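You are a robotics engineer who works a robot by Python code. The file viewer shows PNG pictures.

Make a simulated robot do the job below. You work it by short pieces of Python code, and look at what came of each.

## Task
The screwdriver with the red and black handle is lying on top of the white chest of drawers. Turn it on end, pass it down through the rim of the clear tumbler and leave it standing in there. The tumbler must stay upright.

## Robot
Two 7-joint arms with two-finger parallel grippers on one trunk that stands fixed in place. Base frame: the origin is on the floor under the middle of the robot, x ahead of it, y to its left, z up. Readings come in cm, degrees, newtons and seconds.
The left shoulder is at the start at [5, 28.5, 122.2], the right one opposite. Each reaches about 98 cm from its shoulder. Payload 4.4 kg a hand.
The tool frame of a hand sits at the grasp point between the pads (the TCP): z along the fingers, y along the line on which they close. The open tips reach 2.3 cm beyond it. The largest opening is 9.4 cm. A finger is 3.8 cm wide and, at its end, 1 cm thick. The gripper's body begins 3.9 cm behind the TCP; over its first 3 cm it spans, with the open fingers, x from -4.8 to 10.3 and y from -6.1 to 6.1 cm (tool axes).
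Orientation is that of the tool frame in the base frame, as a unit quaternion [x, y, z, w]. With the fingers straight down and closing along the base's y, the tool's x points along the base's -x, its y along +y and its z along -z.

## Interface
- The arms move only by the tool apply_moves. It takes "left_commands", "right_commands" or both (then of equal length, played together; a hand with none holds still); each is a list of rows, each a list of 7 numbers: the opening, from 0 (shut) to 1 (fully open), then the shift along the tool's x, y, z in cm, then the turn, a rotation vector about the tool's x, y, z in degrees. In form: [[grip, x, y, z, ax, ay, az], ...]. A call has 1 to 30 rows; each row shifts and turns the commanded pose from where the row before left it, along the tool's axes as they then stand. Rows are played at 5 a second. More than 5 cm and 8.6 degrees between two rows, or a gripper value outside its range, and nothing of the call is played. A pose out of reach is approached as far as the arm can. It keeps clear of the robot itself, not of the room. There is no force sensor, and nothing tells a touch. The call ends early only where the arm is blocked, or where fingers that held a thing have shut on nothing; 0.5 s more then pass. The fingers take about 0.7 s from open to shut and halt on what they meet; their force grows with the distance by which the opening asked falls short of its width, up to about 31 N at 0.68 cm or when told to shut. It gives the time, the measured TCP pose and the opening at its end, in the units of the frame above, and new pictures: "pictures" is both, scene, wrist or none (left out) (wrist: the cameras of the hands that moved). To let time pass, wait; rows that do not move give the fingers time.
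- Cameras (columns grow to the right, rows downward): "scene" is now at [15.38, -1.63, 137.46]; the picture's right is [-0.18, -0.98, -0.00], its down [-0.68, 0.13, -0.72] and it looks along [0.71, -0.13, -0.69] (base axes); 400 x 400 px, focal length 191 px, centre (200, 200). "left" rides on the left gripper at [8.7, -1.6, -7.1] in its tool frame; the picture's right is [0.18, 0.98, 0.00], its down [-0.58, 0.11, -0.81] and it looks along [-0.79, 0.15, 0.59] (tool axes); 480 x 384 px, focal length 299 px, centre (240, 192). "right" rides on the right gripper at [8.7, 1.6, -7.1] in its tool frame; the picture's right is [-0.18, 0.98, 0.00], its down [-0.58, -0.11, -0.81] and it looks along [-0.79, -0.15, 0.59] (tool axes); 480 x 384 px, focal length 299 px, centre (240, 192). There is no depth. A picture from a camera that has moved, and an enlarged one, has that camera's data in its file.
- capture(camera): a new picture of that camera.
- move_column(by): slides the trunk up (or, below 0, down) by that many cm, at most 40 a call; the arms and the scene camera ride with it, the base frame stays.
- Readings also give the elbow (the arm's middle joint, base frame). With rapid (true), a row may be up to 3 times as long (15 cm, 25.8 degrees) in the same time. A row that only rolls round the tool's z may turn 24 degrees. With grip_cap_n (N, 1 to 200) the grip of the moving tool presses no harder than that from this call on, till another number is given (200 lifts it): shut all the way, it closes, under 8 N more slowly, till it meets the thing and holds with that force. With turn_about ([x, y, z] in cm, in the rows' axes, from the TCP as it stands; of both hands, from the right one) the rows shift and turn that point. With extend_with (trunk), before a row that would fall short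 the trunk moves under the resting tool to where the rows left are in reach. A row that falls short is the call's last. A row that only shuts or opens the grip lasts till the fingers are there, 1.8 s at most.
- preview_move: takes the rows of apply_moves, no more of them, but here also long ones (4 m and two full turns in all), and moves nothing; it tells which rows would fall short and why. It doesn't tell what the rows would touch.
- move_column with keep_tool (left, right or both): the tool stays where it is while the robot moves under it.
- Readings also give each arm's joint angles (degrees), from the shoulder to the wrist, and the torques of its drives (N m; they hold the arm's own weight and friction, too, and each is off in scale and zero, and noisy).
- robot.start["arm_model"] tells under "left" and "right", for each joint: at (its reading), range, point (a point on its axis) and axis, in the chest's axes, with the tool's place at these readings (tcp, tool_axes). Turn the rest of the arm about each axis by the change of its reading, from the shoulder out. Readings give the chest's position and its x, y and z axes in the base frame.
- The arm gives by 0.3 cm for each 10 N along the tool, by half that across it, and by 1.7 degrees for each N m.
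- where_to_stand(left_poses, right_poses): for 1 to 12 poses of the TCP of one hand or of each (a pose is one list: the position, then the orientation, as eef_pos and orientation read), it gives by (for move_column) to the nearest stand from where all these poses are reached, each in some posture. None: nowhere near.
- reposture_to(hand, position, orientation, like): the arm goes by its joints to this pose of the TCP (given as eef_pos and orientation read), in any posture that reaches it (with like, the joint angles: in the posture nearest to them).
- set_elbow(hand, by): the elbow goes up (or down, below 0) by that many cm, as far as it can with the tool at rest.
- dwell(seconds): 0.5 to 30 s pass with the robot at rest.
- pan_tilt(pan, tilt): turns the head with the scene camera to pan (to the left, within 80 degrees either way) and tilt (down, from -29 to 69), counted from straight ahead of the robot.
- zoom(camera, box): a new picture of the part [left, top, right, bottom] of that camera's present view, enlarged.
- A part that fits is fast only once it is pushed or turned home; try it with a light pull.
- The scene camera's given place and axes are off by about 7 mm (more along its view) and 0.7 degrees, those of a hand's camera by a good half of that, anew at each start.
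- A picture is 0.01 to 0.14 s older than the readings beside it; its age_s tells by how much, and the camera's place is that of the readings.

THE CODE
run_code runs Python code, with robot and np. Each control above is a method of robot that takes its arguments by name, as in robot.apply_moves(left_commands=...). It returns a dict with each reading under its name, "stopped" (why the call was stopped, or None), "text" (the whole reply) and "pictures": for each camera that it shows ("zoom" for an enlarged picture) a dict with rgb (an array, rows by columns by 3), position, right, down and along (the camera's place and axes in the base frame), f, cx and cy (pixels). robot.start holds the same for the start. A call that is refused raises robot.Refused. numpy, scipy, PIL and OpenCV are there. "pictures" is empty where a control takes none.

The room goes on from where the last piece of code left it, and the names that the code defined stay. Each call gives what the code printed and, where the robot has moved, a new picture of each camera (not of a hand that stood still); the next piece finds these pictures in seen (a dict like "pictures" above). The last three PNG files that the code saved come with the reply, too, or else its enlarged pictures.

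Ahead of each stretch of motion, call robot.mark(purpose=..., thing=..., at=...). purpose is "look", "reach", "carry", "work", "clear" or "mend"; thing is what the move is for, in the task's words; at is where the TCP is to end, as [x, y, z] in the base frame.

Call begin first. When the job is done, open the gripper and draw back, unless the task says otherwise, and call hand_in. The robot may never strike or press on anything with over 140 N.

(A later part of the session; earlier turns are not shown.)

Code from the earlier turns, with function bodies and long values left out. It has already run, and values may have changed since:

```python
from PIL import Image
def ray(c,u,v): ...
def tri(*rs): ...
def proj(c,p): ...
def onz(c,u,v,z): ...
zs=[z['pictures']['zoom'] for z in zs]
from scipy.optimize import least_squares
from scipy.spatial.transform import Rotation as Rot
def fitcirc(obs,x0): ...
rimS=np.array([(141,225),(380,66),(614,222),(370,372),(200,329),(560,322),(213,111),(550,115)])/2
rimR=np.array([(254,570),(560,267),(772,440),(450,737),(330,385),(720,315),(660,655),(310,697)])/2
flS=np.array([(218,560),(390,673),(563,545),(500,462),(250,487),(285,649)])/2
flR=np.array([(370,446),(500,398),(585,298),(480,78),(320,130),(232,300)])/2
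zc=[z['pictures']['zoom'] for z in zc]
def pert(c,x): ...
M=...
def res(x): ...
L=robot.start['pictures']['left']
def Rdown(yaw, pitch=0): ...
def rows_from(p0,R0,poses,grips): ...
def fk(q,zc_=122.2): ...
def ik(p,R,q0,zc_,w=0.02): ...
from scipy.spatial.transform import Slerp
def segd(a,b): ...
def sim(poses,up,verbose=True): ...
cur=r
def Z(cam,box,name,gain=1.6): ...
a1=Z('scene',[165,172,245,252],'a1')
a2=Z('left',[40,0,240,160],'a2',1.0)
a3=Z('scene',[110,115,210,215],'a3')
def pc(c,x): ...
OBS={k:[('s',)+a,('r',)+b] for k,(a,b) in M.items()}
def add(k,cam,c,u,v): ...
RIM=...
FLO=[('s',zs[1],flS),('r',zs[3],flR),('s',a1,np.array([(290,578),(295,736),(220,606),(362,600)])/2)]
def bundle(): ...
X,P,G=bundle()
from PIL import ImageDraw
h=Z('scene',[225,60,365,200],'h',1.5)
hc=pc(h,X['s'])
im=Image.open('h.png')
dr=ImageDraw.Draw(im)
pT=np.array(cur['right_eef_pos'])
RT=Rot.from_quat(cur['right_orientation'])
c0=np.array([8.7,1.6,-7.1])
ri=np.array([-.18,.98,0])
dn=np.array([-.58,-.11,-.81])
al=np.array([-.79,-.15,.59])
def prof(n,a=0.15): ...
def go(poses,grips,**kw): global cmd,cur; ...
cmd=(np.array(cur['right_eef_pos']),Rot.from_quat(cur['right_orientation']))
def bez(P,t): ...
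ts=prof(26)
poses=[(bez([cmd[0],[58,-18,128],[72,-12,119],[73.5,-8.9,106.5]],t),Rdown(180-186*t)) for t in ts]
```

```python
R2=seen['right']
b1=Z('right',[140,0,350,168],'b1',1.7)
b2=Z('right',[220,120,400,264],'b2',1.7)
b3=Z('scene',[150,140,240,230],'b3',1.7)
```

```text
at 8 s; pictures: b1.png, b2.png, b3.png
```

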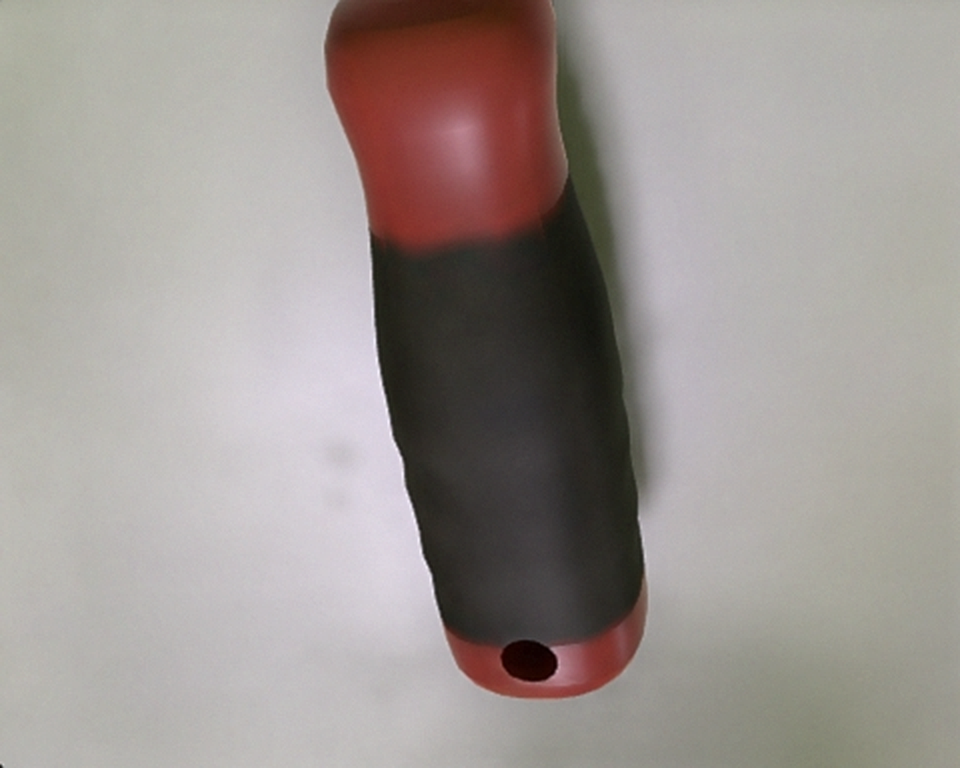

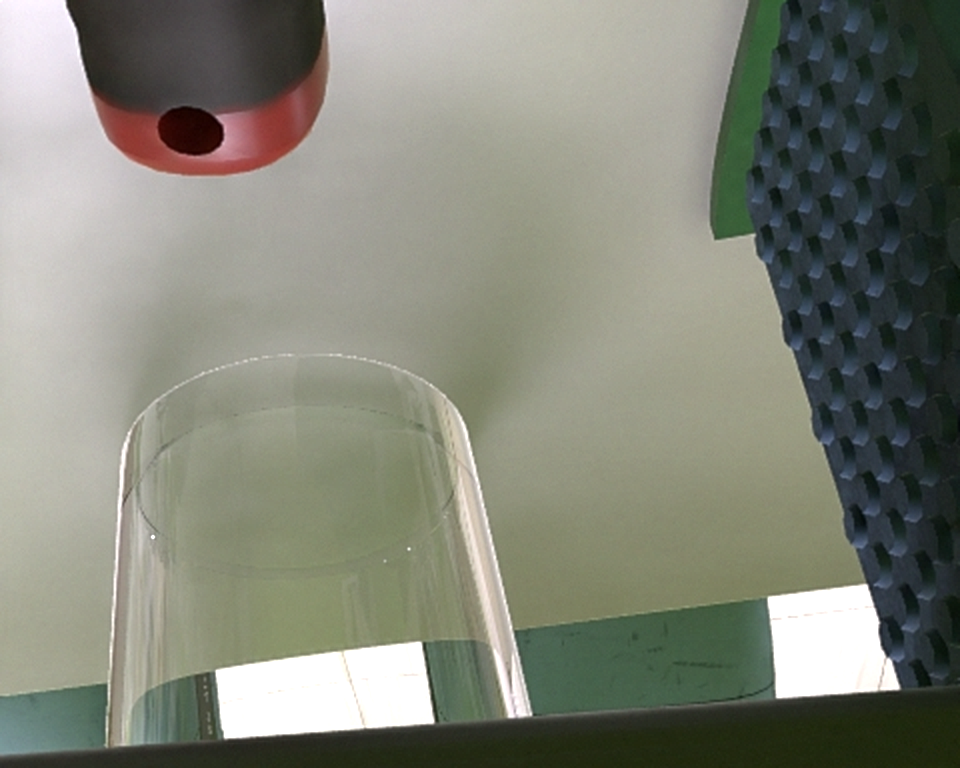

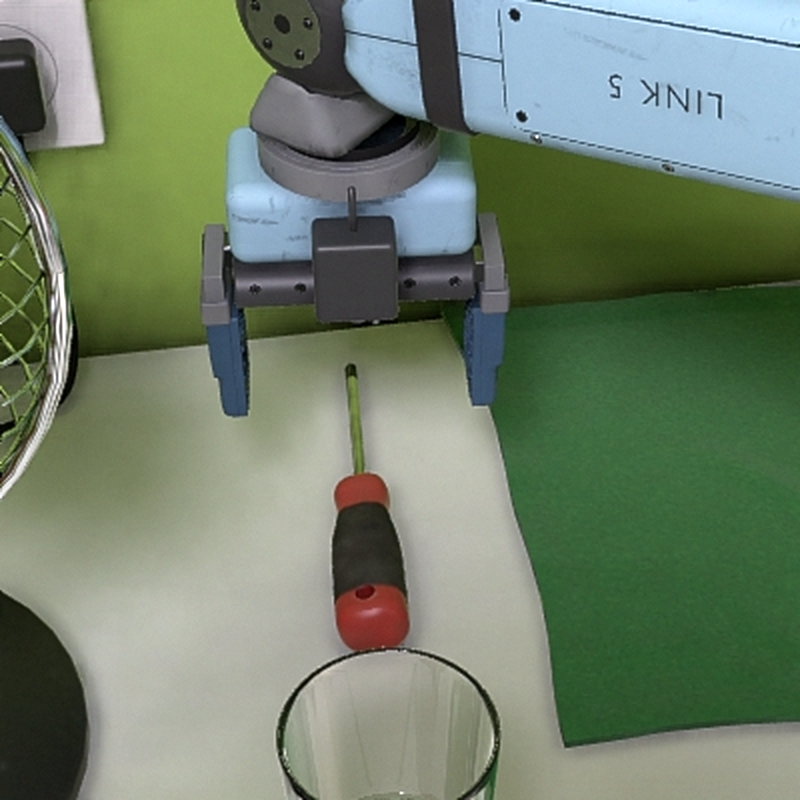

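```python
add('hole','r',b2,191,131);add('cloth','r',b2,716,239)
FLO.append(('r',b2,np.array([(140,490),(300,406),(455,478),(300,571),(170,541),(415,425),(420,530)])/2))
X,P,G=bundle()
c=pc(b2,X['r'])
# base circle: far edge
for zt in (95.0,95.3,95.6):
    print(zt,[round(float(np.linalg.norm(onz(c,u/2,v/2,zt)[:2]-G[:2])),2) for u,v in((305,354),(170,388),(420,377))],
     round(float(np.linalg.norm(onz(pc(zs[3],X['r']),440/2,42/2,zt)[:2]-G[:2])),2),round(float(np.linalg.norm(onz(pc(a1,X['s']),295/2,756/2,zt)[:2]-G[:2])),2),
     'front edge',onz(c,320/2,652/2,zt).round(2),onz(c,768/2,596/2,zt).round(2),onz(pc(zc[2],X['s']),700/2,684/2,zt).round(2))
pT=np.array(cur['right_eef_pos']);RT=Rot.from_quat(cur['right_orientation'])
def tooly(c,u,v,y):
    o,d=ray(c,u,v);o=RT.inv().apply(o-pT);d=RT.inv().apply(d);return (o+d*(y-o[1])/d[1]).round(2)
c=pc(R2,X['r'])
print([tooly(c,u,v,y) for u,v,y in((376,83,4.8),(361,153,4.8),(110,123,-4.8),(149,181,-4.8),(437,217,4.8),(62,246,-4.8))])
c=pc(b1,X['r'])
ax0=P['hole']-[0,0,1.6];ax1=P['tip']
def zax(x):return ax0[2]+(ax1[2]-ax0[2])*(x-ax0[0])/(ax1[0]-ax0[0])
for l in((325,45),(330,90),(350,140),(365,195),(372,240),(376,320),(385,390),(402,460),(424,555),(443,620),(553,20),(555,90),(565,160),(580,205),(605,280),(623,385),(637,490),(647,590)):
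    p=onz(c,l[0]/2,l[1]/2,96.8);p=onz(c,l[0]/2,l[1]/2,zax(p[0]));print(l,p.round(2),RT.inv().apply(p-pT).round(2))
```

```text
[[ 0.16 -0.16  1.48 -0.55  0.15 -0.13]
 [-0.04 -0.03  0.37 -0.01 -0.05 -0.16]
 [ 0.02  0.11 -0.11 -0.4  -0.25 -0.1 ]] 12.7
tip [ 85.89 -10.21  95.72] [0.4  0.12 0.39]
hole [67.04 -8.13 98.28] [0.1  0.07 0.28]
cloth [ 59.3  -15.39  95.48] [0.1  0.08 0.28]
cFR [ 44.85 -50.22  94.73] [0.26 0.46 0.54]
cBR [ 89.25 -49.97  95.19] [0.98 0.61 0.69]
clothBR [ 88.27 -46.    95.81] [0.92 0.53 0.66]
clothBL [ 89.72 -15.74  95.73] [0.46 0.15 0.42]
label [ 48.43 -36.5  104.55] [0.24 0.27 0.43]
sockBR [ 89.42   0.71 107.94] [0.43 0.14 0.41]
sockTL [ 89.42   9.02 116.33] [0.61 0.16 0.53]
logo [ 55.85  15.02 121.71] [0.29 0.15 0.35]
glass [ 54.33  -7.22 104.35   4.03  96.15   3.22] [0.12 0.07 0.27 0.04 0.28 0.04]
95.0 [3.21, 3.38, 3.33] 3.36 3.33 front edge [44.85 -6.02 95.  ] [ 44.74 -16.91  95.  ] [ 44.77 -12.48  95.  ]
95.3 [3.61, 3.67, 3.58] 3.49 3.52 front edge [45.45 -6.1  95.3 ] [ 45.34 -16.83  95.3 ] [ 44.57 -12.4   95.3 ]
95.6 [4.01, 3.97, 3.86] 3.61 3.7 front edge [46.05 -6.19 95.6 ] [ 45.94 -16.74  95.6 ] [ 44.37 -12.33  95.6 ]
[array([2.16, 4.8 , 1.7 ]), array([-1.23,  4.8 ,  1.76]), array([ 1.97, -4.8 ,  1.95]), array([-1.59, -4.8 ,  1.89]), array([ 2.2 ,  4.8 , -3.42]), array([ 1.97, -4.8 , -3.21])]
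(325, 45) [75.5  -7.83 96.24] [ 1.87 -1.37 10.4 ]
(330, 90) [75.03 -7.72 96.26] [ 1.38 -1.43 10.37]
(350, 140) [74.42 -7.75 96.29] [ 0.78 -1.33 10.34]
(365, 195) [73.74 -7.7  96.33] [ 0.1  -1.3  10.31]
(372, 240) [73.17 -7.6  96.35] [-0.47 -1.35 10.28]
(376, 320) [72.12 -7.28 96.41] [-1.56 -1.55 10.23]
(385, 390) [71.09 -7.06 96.46] [-2.61 -1.66 10.18]
(402, 460) [69.93 -6.93 96.52] [-3.77 -1.66 10.12]
(424, 555) [68.18 -6.72 96.61] [-5.53 -1.69 10.04]
(443, 620) [66.83 -6.62 96.68] [-6.89 -1.64  9.97]
(553, 20) [ 75.01 -10.46  96.26] [ 1.66  1.3  10.38]
(555, 90) [ 74.27 -10.3   96.3 ] [ 0.91  1.22 10.34]
(565, 160) [ 73.45 -10.24  96.34] [ 0.09  1.24 10.3 ]
(580, 205) [ 72.86 -10.29  96.37] [-0.49  1.37 10.27]
(605, 280) [ 71.81 -10.4   96.42] [-1.53  1.58 10.22]
(623, 385) [ 70.23 -10.33  96.5 ] [-3.1   1.68 10.15]
(637, 490) [ 68.45 -10.19  96.6 ] [-4.89  1.74 10.06]
(647, 590) [66.53 -9.99 96.7 ] [-6.82  1.75  9.96]
at 8 s; pictures: none, as the robot has not moved
```

```python
pg=np.array([75.15,-9.06,97.75])
robot.mark(purpose='reach',thing='screwdriver with the red and black handle',at=list(pg))
ts=prof(8,0.3);s0=cmd[0].copy()
poses=[(bez([s0,pg+[0,0,4],pg],t),Rdown(-6+0.3*t,-8*min(1,t*1.2))) for t in ts]
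go(poses,[1-0.45*min(1,(i+1)/5) for i in range(8)])
c1=Z('scene',[160,160,225,225],'c1',1.8)
```

```text
max step 1.68 1.69
None {'clock': 10.3, 'right_eef_pos': [75.29, -9.07, 97.72], 'right_orientation': [0.996, -0.052, -0.069, -0.005], 'right_gripper_width': 5.18, 'right_joint angles': [71.1, 5.2, -86.9, 39.7, -97.7, 82.4, 40.4], 'right_joint torques': [34.93, -0.27, 5.97, 0.62, 0.04, 0.02, 0.23], 'right_elbow': [44.82, -30.18, 123.67], "right joints allow a turn about the tool's z of": [130.0, -210.0], 'chest position': [-0.1, 0.04, 137.25]}
err [ 0.14 -0.01 -0.03] [ 0.15 -0.08 -0.29]
at 10 s; pictures: scene, right, c1.png
```

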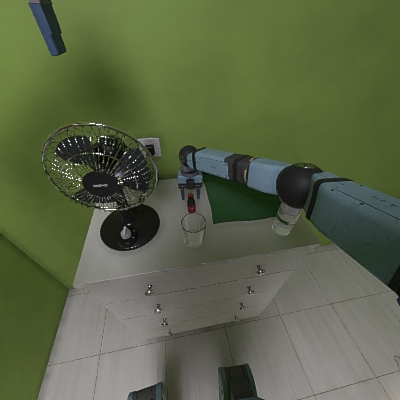

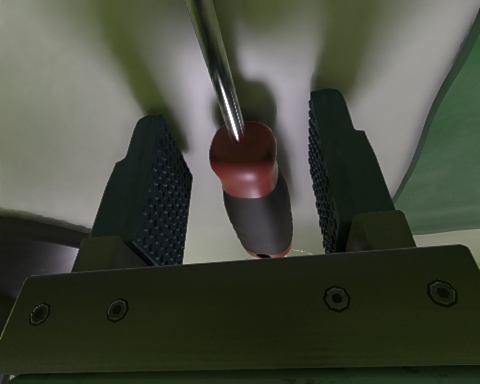

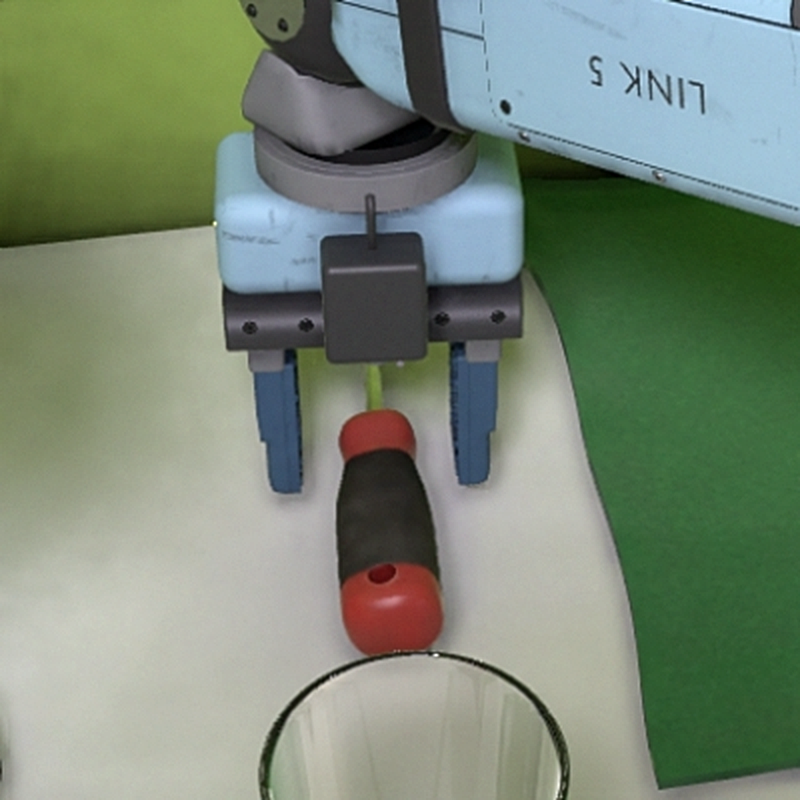

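```python
R3=seen['right'];c=pc(R3,X['r'])
pT=np.array(cur['right_eef_pos']);RT=Rot.from_quat(cur['right_orientation'])
o,d=ray(c,237,137)
for xx in (75.6,76,76.4):
    p=o+d*(xx-o[0])/d[0];print(p.round(2),RT.inv().apply(p-pT).round(2))
cb=pc(b1,X['r'])
for n,(A,B) in dict(collarL=((209,155),(325,45)),collarR=((277,147),(553,20)),edgeTop=((249,198),(460,243))).items():
    p,e=tri(ray(c,*A),ray(cb,B[0]/2,B[1]/2));print(n,p.round(2),e,RT.inv().apply(p-pT).round(2))
print('butt silhouettes',onz(pc(zs[2],X['r']),490/2,55/2,96.2).round(2),onz(pc(c1,X['s']),392/2,656/2,95.8).round(2))
```

```text
[75.6  -8.97 96.14] [ 0.51 -0.13  1.52]
[76.   -9.09 96.48] [ 0.87 -0.05  1.13]
[76.4  -9.2  96.81] [1.23 0.02 0.75]
collarL [75.74 -7.93 96.85] [0.04, 0.04] [ 0.45 -1.18  0.82]
collarR [ 75.17 -10.45  96.65] [0.03, 0.03] [0.17 1.39 1.05]
edgeTop [73.58 -8.88 97.79] [0.03, 0.03] [-1.72 -0.01  0.16]
butt silhouettes [65.33 -8.17 96.2 ] [65.73 -8.19 95.8 ]
at 10 s; pictures: none, as the robot has not moved
```

```python
go([cmd],[0])
```

```text
max step 0.0 0.0
None {'clock': 11.1, 'right_eef_pos': [75.29, -9.07, 97.72], 'right_orientation': [0.996, -0.052, -0.069, -0.005], 'right_gripper_width': 2.69, 'right_joint angles': [71.1, 5.2, -86.9, 39.7, -97.7, 82.4, 40.5], 'right_joint torques': [34.79, -0.55, 6.08, 0.16, 0.13, 0.05, 0.18], 'right_elbow': [44.82, -30.18, 123.67], "right joints allow a turn about the tool's z of": [130.0, -210.0], 'chest position': [-0.1, 0.04, 137.25]}
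err [ 0.14 -0.01 -0.03] [ 0.15 -0.08 -0.29]
at 11 s; pictures: scene, right
```

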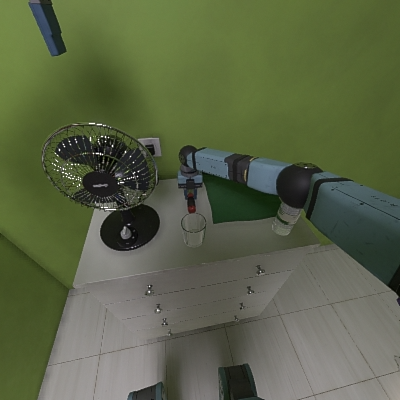

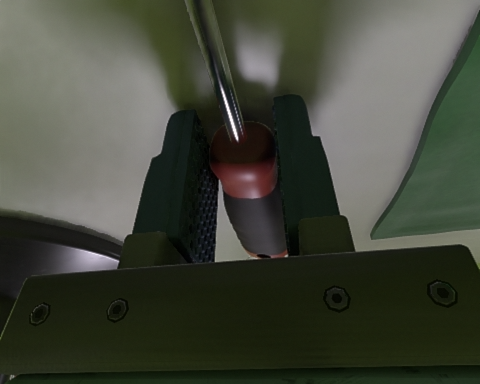

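```python
R4=seen['right']
pT=np.array(cur['right_eef_pos']);RT=Rot.from_quat(cur['right_orientation'])
buttT=RT.inv().apply(np.array([64.6,-7.95,96.75])-pT);tipT=RT.inv().apply(np.array([85.89,-10.17,95.85])-pT)
axT=(tipT-buttT)/np.linalg.norm(tipT-buttT);aeff=np.degrees(np.arctan2(-axT[2],axT[0]))
print(buttT.round(2),tipT.round(2),aeff)
def fan_d(p):
    # cage as a lens: ring centre (61,15,122) R 13.8, half thickness 5.5
    r=np.hypot(p[1]-15,p[2]-122);return np.hypot(max(r-13.8,0),max(abs(p[0]-61)-4,0))
def carry(yaw,lean,n=22):
    Re=Rdown(yaw,90-aeff-lean);u=np.array([np.cos(np.radians(yaw)),np.sin(np.radians(yaw)),0])
    pe=np.array([G[0],G[1],107.0])+0.2*u-Re.apply(buttT)
    out=[]
    for t in prof(n,0.18):
        w=np.clip((t-0.10)/0.9,0,1);w=0.5*w+0.5*w*w*(3-2*w)
        out.append((bez([cmd[0],cmd[0]+[-1,0,17],[66,-10,123],pe],t),Rdown(-5.7+(yaw+5.7)*w,-8+(90-aeff-lean+8)*w)))
    return out
def check(poses,every=2):
    q=np.array(cur['right_joint angles'])
    for i,(p,R) in enumerate(poses):
        q,e=ik(p,R,q,137.25);Pn=fk(q,137.25)[2];b=p+R.apply(buttT);t=p+R.apply(tipT)
        if i%every==every-1:print(p.round(1),q.round(0),round(e,2),'el',Pn[3].round(0),'bottle',round(min(segd(Pn[1],Pn[3]),segd(Pn[3],Pn[5])),1),'butt',b.round(1),'fan',round(fan_d(t),1))
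for yaw in (50,62):
    print(yaw);check(carry(yaw,11))
```

```text
[-10.51   0.     2.44] [ 1.081e+01 -1.000e-02  3.800e-01] 5.526560337414572
50
[75.  -9.1 99.2] [ 72.   6. -87.  42. -98.  83.  42.] 0.0 el [ 45. -31. 124.] bottle 11.5 butt [64.4 -8.  98.2] fan 29.8
[ 74.6  -9.1 103.1] [ 74.   9. -86.  49. -97.  86.  45.] 0.01 el [ 45. -33. 126.] bottle 11.1 butt [ 63.9  -8.1 102.1] fan 27.5
[ 73.5  -9.1 107.8] [  77.   14.  -87.   62. -101.   85.   48.] 0.01 el [ 45. -37. 128.] bottle 11.3 butt [ 62.9  -9.1 105.4] fan 24.1
[ 71.9  -9.2 111.7] [  80.   20.  -87.   74. -106.   81.   49.] 0.01 el [ 45. -41. 130.] bottle 12.3 butt [ 62.  -10.3 107.5] fan 20.7
[ 69.9  -9.2 114.8] [  81.   25.  -87.   87. -114.   75.   50.] 0.01 el [ 43. -45. 131.] bottle 13.3 butt [ 61.3 -11.3 108.8] fan 17.0
[ 67.6  -9.  117.2] [  81.   31.  -87.   98. -123.   66.   49.] 0.01 el [ 42. -48. 131.] bottle 13.7 butt [ 60.7 -11.9 109.3] fan 13.0
[ 64.9  -8.7 118.7] [  78.   36.  -85.  107. -133.   56.   49.] 0.01 el [ 39. -52. 130.] bottle 13.5 butt [ 60.1 -11.6 109.4] fan 9.1
[ 61.8  -8.3 119.3] [  74.   40.  -84.  113. -143.   46.   50.] 0.01 el [ 37. -54. 128.] bottle 12.9 butt [ 59.  -10.6 109.2] fan 6.7
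[ 58.5  -7.6 119. ] [  67.   43.  -81.  118. -154.   37.   51.] 0.01 el [ 35. -56. 125.] bottle 12.6 butt [ 57.1  -8.9 108.4] fan 6.6
[ 55.8  -6.8 118.2] [  61.   44.  -78.  120. -161.   32.   52.] 0.01 el [ 33. -56. 122.] bottle 13.0 butt [ 55.2  -7.5 107.4] fan 6.3
[ 54.9  -6.6 117.8] [  59.   44.  -77.  121. -164.   31.   53.] 0.0 el [ 32. -56. 121.] bottle 13.3 butt [ 54.5  -7.1 107. ] fan 6.1
62
[75.  -9.1 99.2] [ 72.   6. -87.  42. -98.  83.  42.] 0.0 el [ 45. -31. 124.] bottle 11.5 butt [64.4 -8.  98.2] fan 29.8
[ 74.6  -9.1 103.1] [ 74.   9. -86.  49. -97.  86.  45.] 0.01 el [ 45. -33. 126.] bottle 11.2 butt [ 63.9  -8.1 102.1] fan 27.5
[ 73.5  -9.1 107.8] [  77.   14.  -87.   62. -101.   85.   47.] 0.01 el [ 45. -37. 128.] bottle 11.3 butt [ 62.9  -9.3 105.4] fan 24.0
[ 71.9  -9.2 111.7] [  80.   20.  -87.   75. -106.   80.   47.] 0.01 el [ 45. -41. 130.] bottle 12.2 butt [ 62.1 -10.7 107.5] fan 20.4
[ 69.9  -9.1 114.8] [  81.   26.  -87.   87. -113.   74.   45.] 0.01 el [ 43. -45. 131.] bottle 13.1 butt [ 61.4 -12.  108.8] fan 16.4
[ 67.6  -9.  117.2] [  80.   32.  -86.   97. -120.   64.   42.] 0.01 el [ 41. -49. 131.] bottle 13.4 butt [ 61.  -12.6 109.3] fan 12.1
[ 64.8  -8.7 118.7] [  77.   37.  -84.  106. -126.   52.   38.] 0.01 el [ 39. -52. 130.] bottle 13.1 butt [ 60.5 -12.2 109.4] fan 8.0
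[ 61.8  -8.2 119.3] [  73.   42.  -83.  111. -131.   39.   34.] 0.01 el [ 36. -55. 128.] bottle 12.4 butt [ 59.3 -11.  109.2] fan 5.9
[ 58.4  -7.5 119. ] [  69.   45.  -82.  115. -134.   26.   30.] 0.01 el [ 34. -57. 126.] bottle 11.8 butt [ 57.3  -9.1 108.4] fan 6.0
[ 55.7  -6.8 118.2] [  65.   46.  -81.  117. -138.   20.   29.] 0.0 el [ 33. -57. 124.] bottle 11.7 butt [ 55.2  -7.6 107.4] fan 5.8
[ 54.7  -6.5 117.8] [  63.   46.  -81.  118. -139.   18.   29.] 0.0 el [ 32. -57. 124.] bottle 11.8 butt [ 54.4  -7.  107. ] fan 5.6
at 11 s; pictures: none, as the robot has not moved
```

```python
poses=carry(57,10,22)
robot.mark(purpose='carry',thing='screwdriver with the red and black handle',at=list(poses[-1][0].round(1)))
go(poses,[0]*len(poses))
d1=Z('scene',[135,125,265,255],'d1',1.7)
```

```text
max step 2.45 7.96
None {'clock': 15.8, 'right_eef_pos': [54.82, -6.68, 117.95], 'right_orientation': [0.701, 0.38, 0.531, -0.288], 'right_gripper_width': 2.65, 'right_joint angles': [57.4, 45.2, -75.1, 119.7, -149.8, 23.3, 37.4], 'right_joint torques': [22.98, 3.79, 9.89, 2.72, -0.14, -0.84, 0.2], 'right_elbow': [31.39, -56.78, 120.53], "right joints allow a turn about the tool's z of": [200.0, -230.0], 'chest position': [-0.05, 0.01, 137.1]}
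err [ 0.14 -0.01  0.17] [-0.14  0.11 -0.07]
at 16 s; pictures: scene, right, d1.png
```

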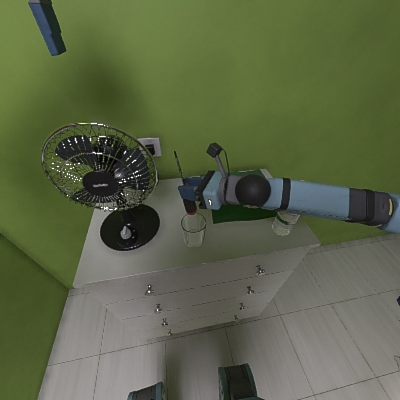

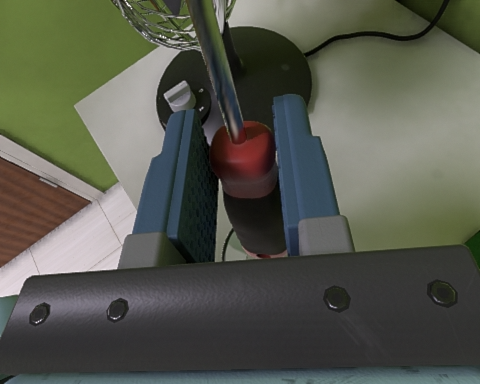

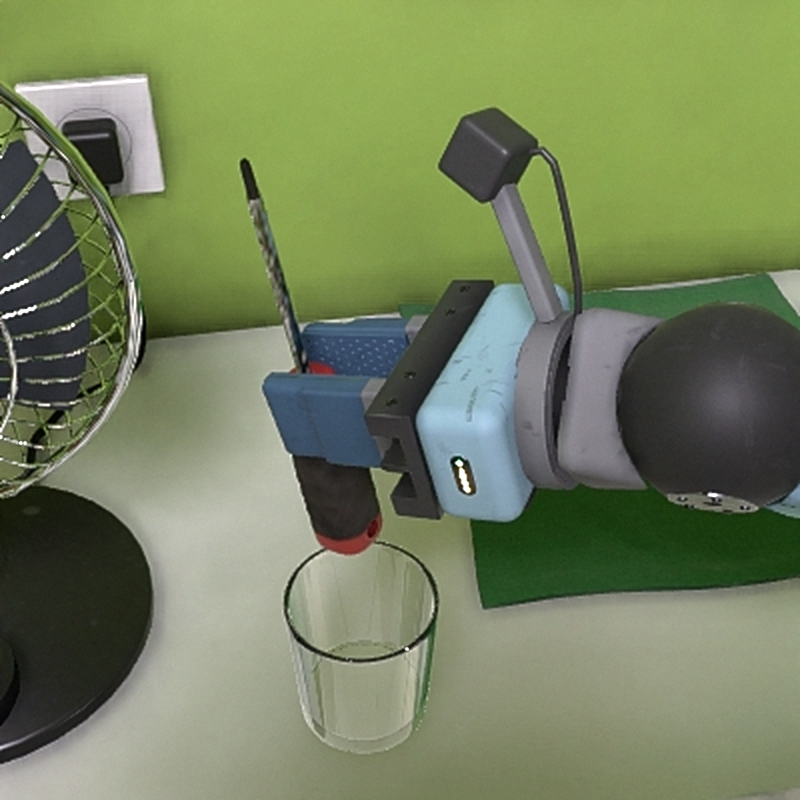

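```python
R5=seen['right'];pG,RG=pT.copy(),RT
pT=np.array(cur['right_eef_pos']);RT=Rot.from_quat(cur['right_orientation'])
e1=Z('scene',[165,185,230,250],'e1',1.9)
e2=Z('right',[130,0,470,272],'e2',1.3)
def overlay(name,c,cam,sets,out=None):
    im=Image.open(name+'.png').convert('RGB');dr=ImageDraw.Draw(im);cc=pc(c,X[cam])
    for pts,col in sets:
        for u,v in 2*proj(cc,np.array(pts)):dr.ellipse([u-1.2,v-1.2,u+1.2,v+1.2],fill=col)
    im.save((out or name)+'.png')
th=np.linspace(0,2*np.pi,36,endpoint=False)
def ring(z,r):return np.c_[G[0]+r*np.cos(th),G[1]+r*np.sin(th),np.full(len(th),z)]
buttT=RG.inv().apply(np.array([65.5,-8.08,96.72])-pG);tipT=RG.inv().apply(np.array([85.89,-10.17,95.85])-pG)
axT=(tipT-buttT)/np.linalg.norm(tipT-buttT)
def model(p,R,prof_=((0,0.4),(0.17,1.05),(0.65,1.53),(1.3,1.7))):
    e1_=np.array([0,1.,0]);e2_=np.cross(axT,e1_)
    return np.vstack([p+R.apply(buttT+s*axT+r*(np.outer(np.cos(th),e1_)+np.outer(np.sin(th),e2_))) for s,r in prof_]+[p+R.apply(tipT)])
holeT=RG.inv().apply(P['hole']-pG)
fing=[pT+RT.apply([a,b_,c_]) for a in(-1.9,1.9) for b_ in(-2.33,-1.33) for c_ in np.linspace(-3.9,2.3,15)]
sets=[(ring(G[2],G[3]),'cyan'),(model(pT,RT),'yellow'),([pT+RT.apply(holeT)],'white'),(fing,'white')]
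overlay('e1',e1,'s',sets);overlay('e2',e2,'r',sets);overlay('d1',d1,'s',sets)
```

```text
at 16 s; pictures: e1.png, e2.png, d1.png
```

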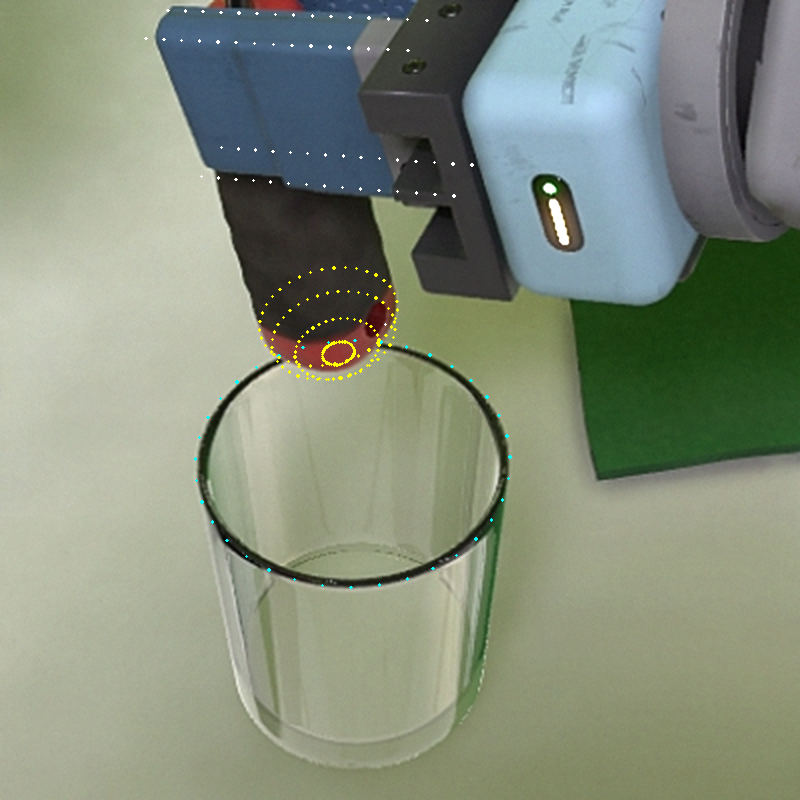

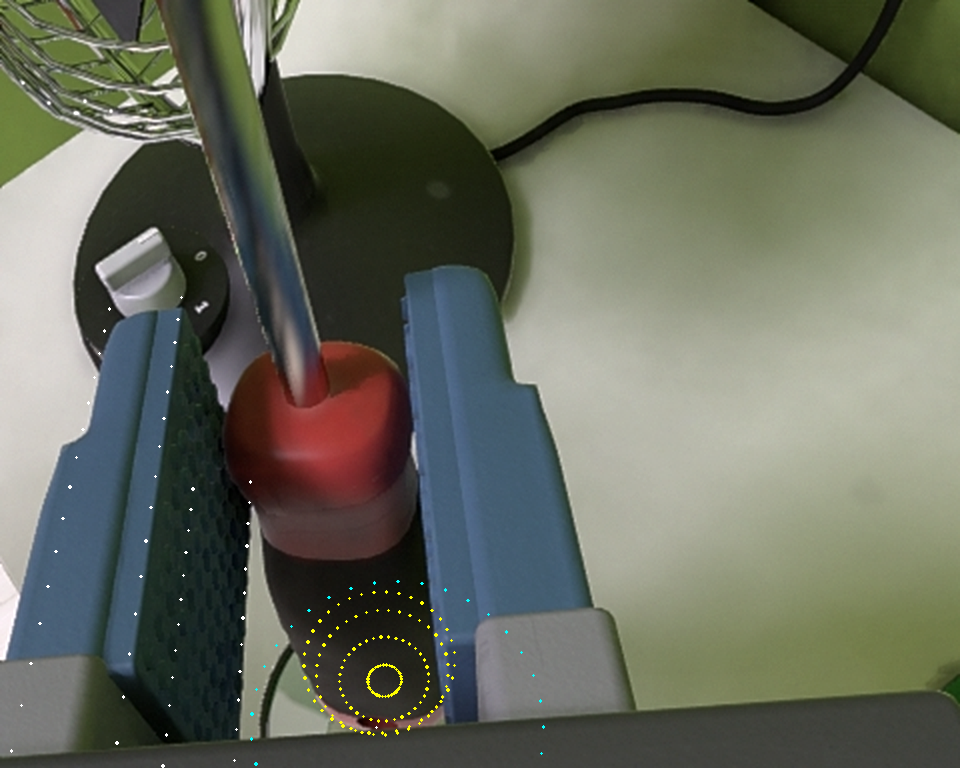

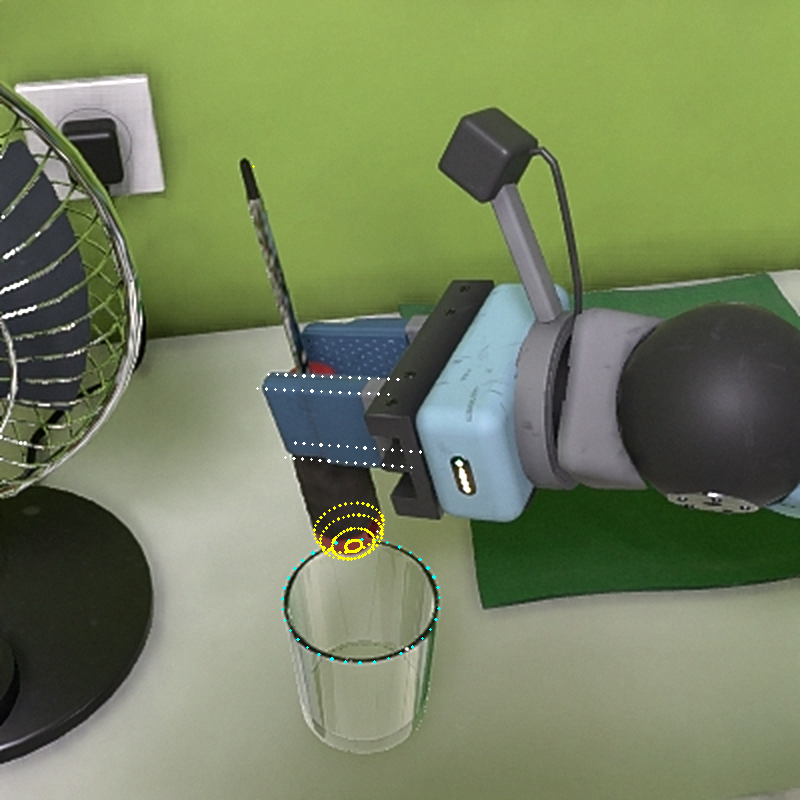

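```python
RIM.append(('r',e2,np.array([(288,646),(270,680),(261,710),(259,737)])/2))
G_old=G.copy();X,P,G=bundle()
# in-hand axis, turned 1.3 deg as seen
gp=RG.inv().apply(np.array([74.3,-8.99,96.45])-pG)
axT=Rot.from_euler('y',-1.3,degrees=True).apply(axT);buttT=gp-axT*8.65;tipT=gp+axT*11.7
aeff=np.degrees(np.arctan2(-axT[2],axT[0]));print(buttT.round(2),aeff)
def box(xs,ys,zs,st=0.15):
    g=np.meshgrid(*[np.linspace(a,b,max(2,int(abs(b-a)/st)+1)) for a,b in(xs,ys,zs)]);return np.stack([k.ravel() for k in g],1)
def hand(w):
    h=w/2;F=[]
    for sg in(1,-1):F+=[box((-1.85,0),(sg*h,sg*(h+1.0)),(0,2.2)),box((-1.95,0),(sg*h,sg*(h+1.35)),(-3.9,0.1))]
    return np.vstack(F),np.vstack([box((-4.8,-2),(-1.9,1.9),(-6,-3.9),.25),box((-2.3,0),(-5.3,5.3),(-5,-3.9),.25)])
def gd(Pw):
    r=np.hypot(Pw[:,0]-G[0],Pw[:,1]-G[1]);rm=np.interp(Pw[:,2],[G[4],G[2]],[G[5]+.13,G[3]-.13])
    return (np.hypot(r-rm,np.maximum(Pw[:,2]-G[2]+.13,0))-.13).min()
yaw=57;uu=np.array([np.cos(np.radians(yaw)),np.sin(np.radians(yaw)),0])
def place(lean,u0,gap):
    R=Rdown(yaw,90-aeff-lean)
    cb=np.array([G[0],G[1],G[4]+gap+1.3+0.4*np.sin(np.radians(lean))])+u0*uu
    return cb-R.apply(buttT+1.3*axT),R
for lean in(8,12,15,18,21):
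    for u0 in(-0.6,-1.0,-1.3):
        p,R=place(lean,u0,0.05);F,B=hand(3.5)
        print(lean,u0,p.round(2),'fingers',round(gd(p+R.apply(F)),2),'body',round(gd(p+R.apply(B)),2),'dip',round(G[2]-(p+R.apply(F))[:,2].min(),2))
```

```text
[[ 0.14 -0.04  1.79 -0.58  0.16 -0.11]
 [-0.07 -0.26  0.63 -0.   -0.02 -0.07]
 [-0.01  0.11 -0.07 -0.29 -0.18 -0.07]] 13.9
tip [ 85.92 -10.21  95.44] [0.39 0.12 0.32]
hole [67.06 -8.13 98.03] [0.1  0.07 0.19]
cloth [ 59.32 -15.37  95.24] [0.09 0.07 0.2 ]
cFR [ 44.85 -50.04  94.56] [0.25 0.43 0.49]
cBR [ 89.13 -49.86  94.96] [0.96 0.61 0.65]
clothBR [ 88.18 -45.91  95.57] [0.9  0.53 0.62]
clothBL [ 89.75 -15.75  95.44] [0.44 0.15 0.35]
label [ 48.43 -36.41 104.32] [0.24 0.26 0.38]
sockBR [ 89.56   0.69 107.59] [0.42 0.14 0.32]
sockTL [ 89.68   9.02 115.93] [0.59 0.16 0.44]
logo [ 55.99  15.02 121.39] [0.27 0.15 0.25]
glass [ 54.4   -7.23 104.07   4.02  95.9    3.21] [0.1  0.06 0.17 0.04 0.19 0.04]
[-9.43  0.05  2.03] 4.203387002879727
8 -0.6 [ 53.94  -7.85 105.67] fingers -0.06 body 1.09 dip 0.67
8 -1.0 [ 53.72  -8.18 105.67] fingers -0.13 body 1.48 dip 0.67
8 -1.3 [ 53.56  -8.43 105.67] fingers -0.13 body 1.77 dip 0.67
12 -0.6 [ 54.26  -7.36 105.69] fingers 0.17 body 0.71 dip 0.77
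12 -1.0 [ 54.04  -7.69 105.69] fingers 0.07 body 1.09 dip 0.77
12 -1.3 [ 53.88  -7.95 105.69] fingers -0.02 body 1.38 dip 0.77
15 -0.6 [ 54.5   -6.99 105.67] fingers 0.33 body 0.43 dip 0.86
15 -1.0 [ 54.28  -7.33 105.67] fingers 0.23 body 0.82 dip 0.86
15 -1.3 [ 54.12  -7.58 105.67] fingers 0.14 body 1.09 dip 0.86
18 -0.6 [ 54.73  -6.63 105.64] fingers 0.09 body 0.18 dip 0.97
18 -1.0 [ 54.52  -6.96 105.64] fingers 0.33 body 0.56 dip 0.97
18 -1.3 [ 54.35  -7.21 105.64] fingers 0.29 body 0.83 dip 0.97
21 -0.6 [ 54.97  -6.27 105.58] fingers -0.12 body -0.01 dip 1.1
21 -1.0 [ 54.75  -6.6  105.58] fingers 0.08 body 0.31 dip 1.1
21 -1.3 [ 54.59  -6.85 105.58] fingers 0.27 body 0.58 dip 1.1
at 16 s; pictures: none, as the robot has not moved
```

```python
pf,Rf=place(18,-1.15,0.1)
pm,Rm=place(18,-1.05,1.9)
robot.mark(purpose='carry',thing='screwdriver with the red and black handle',at=list(pf.round(1)))
sl=Slerp([0,1],Rot.concatenate([cmd[1],Rm]));s0=cmd[0].copy()
poses=[(s0+(pm-s0)*t,sl(t)) for t in prof(9,0.3)]
for p,R in poses:
    cb=p+R.apply(buttT+1.3*axT);print((cb-[G[0],G[1],0]).round(2),round(fan_d(p+R.apply(tipT)),1))
go(poses,[0]*len(poses))
pT=np.array(cur['right_eef_pos']);RT=Rot.from_quat(cur['right_orientation'])
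f1=Z('scene',[165,190,228,253],'f1',2.0)
f2=Z('right',[90,40,390,280],'f2',1.4)
sets=[(ring(G[2],G[3]),'cyan'),(ring(G[4],G[5]),'magenta')]
overlay('f1',f1,'s',sets+[(model(pT,RT,((0.3,1.2),)),'yellow')]);overlay('f2',f2,'r',sets)
```

```text
[  0.13   0.24 109.12] 5.9
[6.0000e-02 1.4000e-01 1.0822e+02] 5.5
[-4.0000e-02 -3.0000e-02  1.0673e+02] 5.1
[ -0.16  -0.21 105.11] 4.8
[ -0.27  -0.4  103.5 ] 4.6
[ -0.38  -0.58 101.9 ] 4.6
[ -0.49  -0.75 100.41] 4.7
[-0.55 -0.85 99.52] 4.9
[-0.57 -0.88 99.22] 4.9
max step 1.63 1.05
None {'clock': 17.9, 'right_eef_pos': [54.42, -7.1, 107.53], 'right_orientation': [0.729, 0.397, 0.491, -0.265], 'right_gripper_width': 2.65, 'right_joint angles': [46.8, 42.9, -73.6, 113.7, -147.3, 23.0, 25.3], 'right_joint torques': [22.08, 4.43, 9.34, 4.63, -0.07, -0.94, 0.16], 'right_elbow': [28.77, -55.61, 115.46], "right joints allow a turn about the tool's z of": [210.0, -220.0], 'chest position': [-0.05, -0.01, 137.07]}
err [-0.07 -0.1   0.04] [-0.09 -0.18  0.01]
at 18 s; pictures: scene, right, f1.png, f2.png
```

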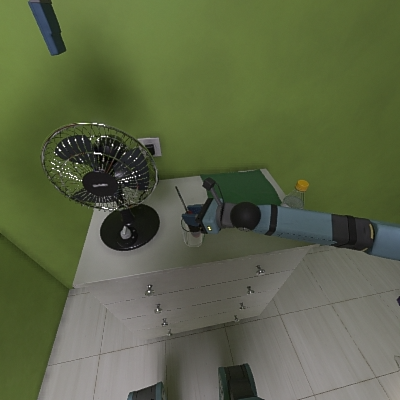

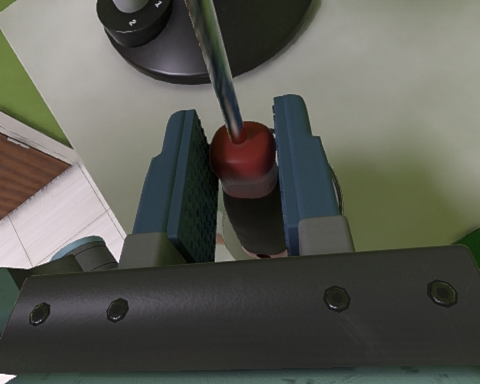

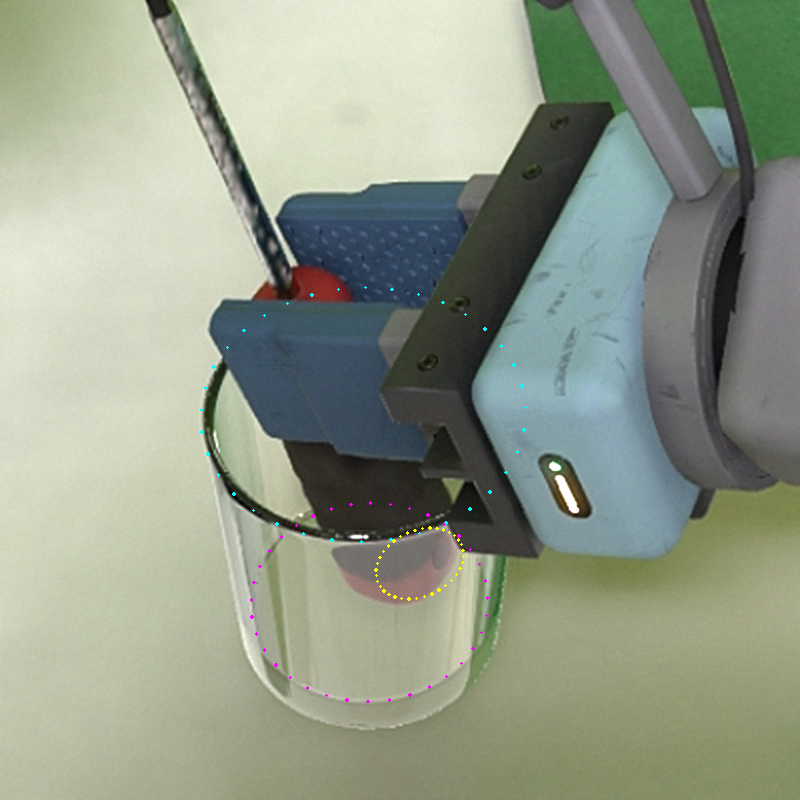

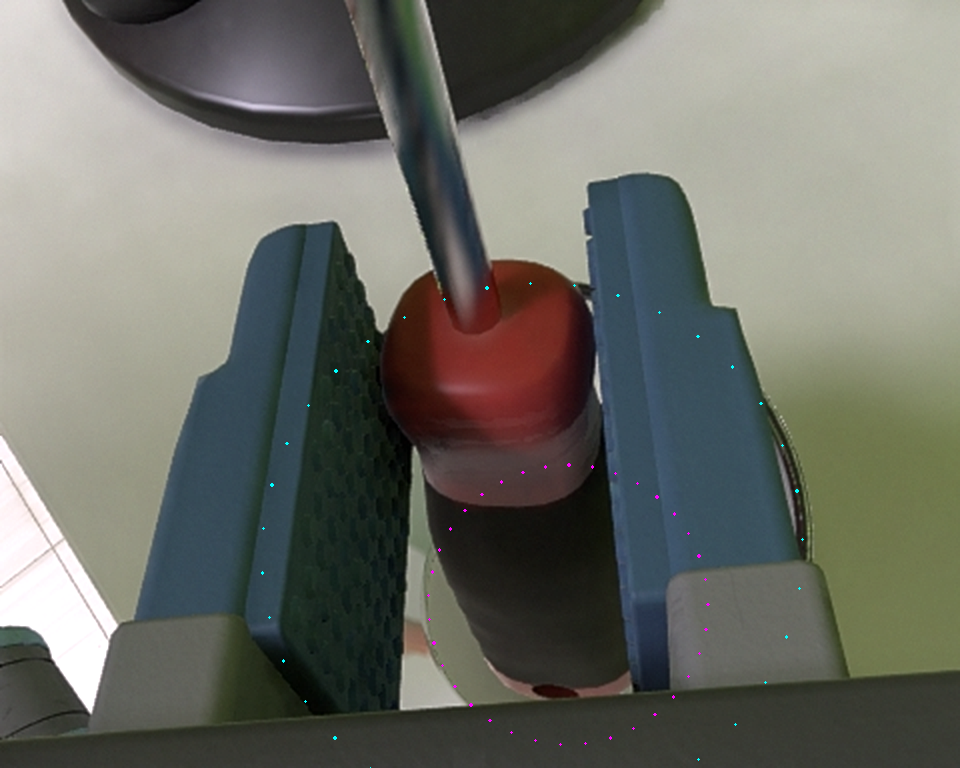

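```python
RIM.append(('r',f2,np.array([(582,283),(770,400),(795,447),(810,500),(812,545)])/2))
FLO.append(('r',f2,np.array([(430,552),(424,600),(436,660),(465,702)])/2))
X,P,G=bundle()
F,B=hand(3.2)
for lean in(17,18,19):
  for u0 in(-1.0,-1.15,-1.3):
    p,R=place(lean,u0,0.1)
    print(lean,u0,p.round(2),'fingers',round(gd(p+R.apply(F)),2),'body',round(gd(p+R.apply(B)),2))
print(cmd[0],pT)
```

```text
[[ 0.18 -0.12  1.88 -0.6   0.12 -0.16]
 [-0.06 -0.21  0.75  0.01  0.03 -0.12]
 [-0.04  0.13 -0.03 -0.28 -0.15 -0.07]] 15.6
tip [ 85.94 -10.19  95.47] [0.38 0.12 0.3 ]
hole [67.06 -8.13 98.11] [0.09 0.07 0.12]
cloth [ 59.36 -15.35  95.32] [0.09 0.06 0.13]
cFR [ 44.96 -49.97  94.63] [0.24 0.41 0.46]
cBR [ 89.13 -49.74  95.03] [0.96 0.59 0.62]
clothBR [ 88.18 -45.8   95.63] [0.9  0.51 0.59]
clothBL [ 89.76 -15.71  95.47] [0.43 0.15 0.33]
label [ 48.52 -36.37 104.37] [0.23 0.25 0.35]
sockBR [ 89.59   0.71 107.59] [0.41 0.14 0.29]
sockTL [ 89.71   9.03 115.93] [0.58 0.16 0.41]
logo [ 56.04  14.99 121.38] [0.27 0.15 0.22]
glass [ 54.44  -7.24 104.11   4.02  95.96   3.22] [0.07 0.06 0.13 0.04 0.13 0.04]
17 -1.0 [ 54.48  -7.1  105.76] fingers 0.46 body 0.67
17 -1.15 [ 54.4   -7.23 105.76] fingers 0.41 body 0.8
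17 -1.3 [ 54.31  -7.35 105.76] fingers 0.37 body 0.94
18 -1.0 [ 54.56  -6.98 105.75] fingers 0.46 body 0.58
18 -1.15 [ 54.47  -7.11 105.75] fingers 0.47 body 0.72
18 -1.3 [ 54.39  -7.23 105.75] fingers 0.42 body 0.86
19 -1.0 [ 54.63  -6.86 105.73] fingers 0.38 body 0.49
19 -1.15 [ 54.55  -6.99 105.73] fingers 0.47 body 0.63
19 -1.3 [ 54.47  -7.11 105.73] fingers 0.47 body 0.77
[ 54.4895732   -7.00486079 107.48842485] [ 54.42  -7.1  107.53]
at 18 s; pictures: none, as the robot has not moved
```

```python
pf,Rf=place(18,-1.1,0.05);pf=pf+[0.05,0.05,-0.04]
robot.mark(purpose='carry',thing='screwdriver with the red and black handle',at=list(pf.round(1)))
s0=cmd[0].copy()
poses=[(s0+(pf-s0)*t,Rf) for t in (0.3,0.65,0.9,1)]
go(poses,[0]*4)
pT=np.array(cur['right_eef_pos']);RT=Rot.from_quat(cur['right_orientation'])
f1=Z('scene',[165,190,228,253],'f1',2.0)
g2=Z('right',[90,40,390,280],'g2',1.4)
sets=[(ring(G[2],G[3]),'cyan'),(ring(G[4],G[5]),'magenta')]
overlay('f1',f1,'s',sets);overlay('g2',g2,'r',sets)
```

```text
max step 0.64 0.0
None {'clock': 18.8, 'right_eef_pos': [54.43, -6.93, 106.06], 'right_orientation': [0.728, 0.397, 0.492, -0.265], 'right_gripper_width': 2.65, 'right_joint angles': [43.5, 41.9, -71.6, 112.2, -146.4, 22.3, 21.6], 'right_joint torques': [17.13, 5.47, 5.99, 2.82, 0.02, -0.07, 0.15], 'right_elbow': [28.05, -55.06, 113.94], "right joints allow a turn about the tool's z of": [210.0, -220.0], 'chest position': [-0.18, -0.07, 137.18]}
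err [-0.12  0.08  0.4 ] [-0.02 -0.32  0.02]
at 19 s; pictures: scene, right, f1.png, g2.png
```

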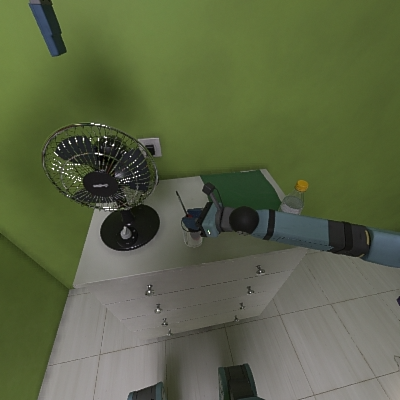

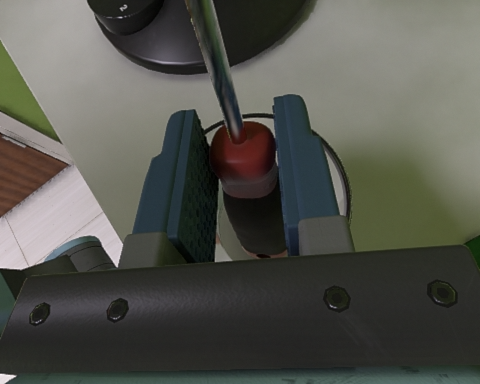

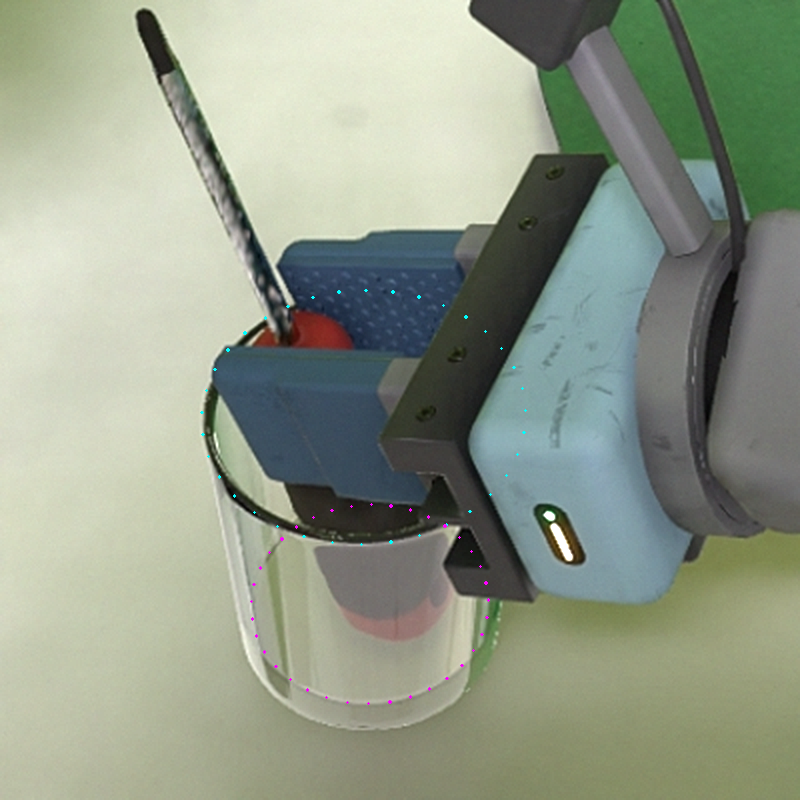

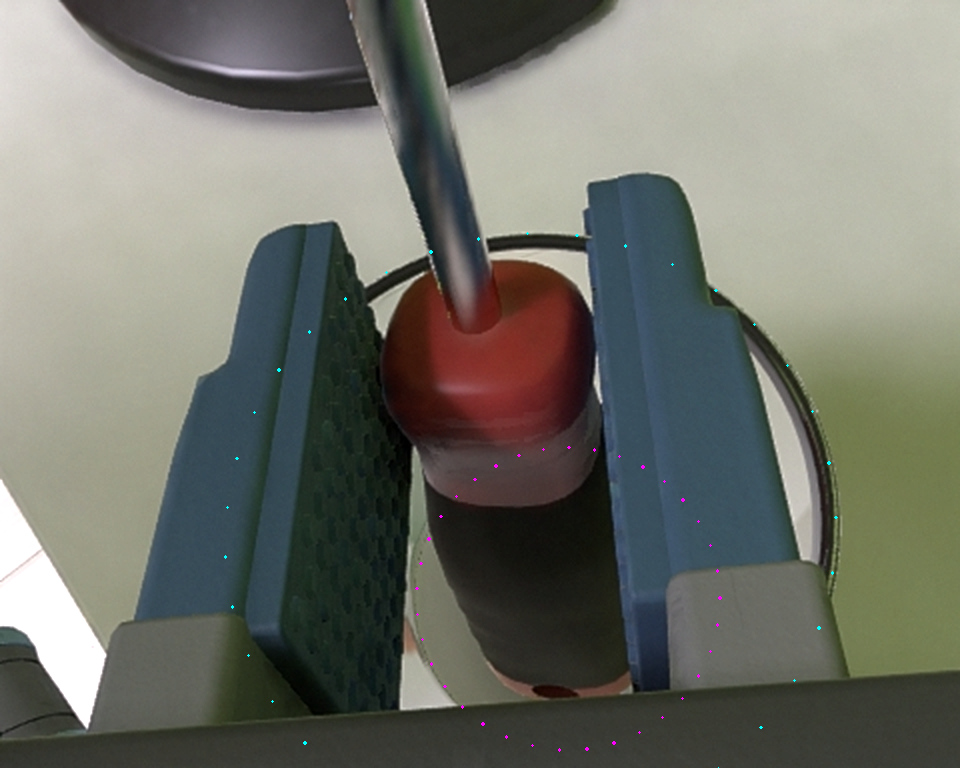

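```python
pr=cmd[0]+[0.03,-0.03,0.32]
robot.mark(purpose='clear',thing='screwdriver with the red and black handle',at=list(pr.round(1)))
go([(pr,Rf)]*3,[0.35]*3)
h1=Z('scene',[160,185,228,253],'h1',2.0)
```

```text
max step 0.32 0.0
None {'clock': 19.5, 'right_eef_pos': [54.41, -7.0, 106.05], 'right_orientation': [0.73, 0.395, 0.489, -0.268], 'right_gripper_width': 3.25, 'right_joint angles': [44.0, 42.0, -71.9, 112.1, -145.6, 22.4, 21.6], 'right_joint torques': [20.69, 4.86, 9.04, 4.72, -0.14, -0.98, 0.17], 'right_elbow': [27.98, -55.13, 114.31], "right joints allow a turn about the tool's z of": [210.0, -220.0], 'chest position': [-0.05, 0.03, 137.1]}
err [-0.17  0.04  0.07] [0.15 0.24 0.03]
at 20 s; pictures: scene, right, h1.png
```

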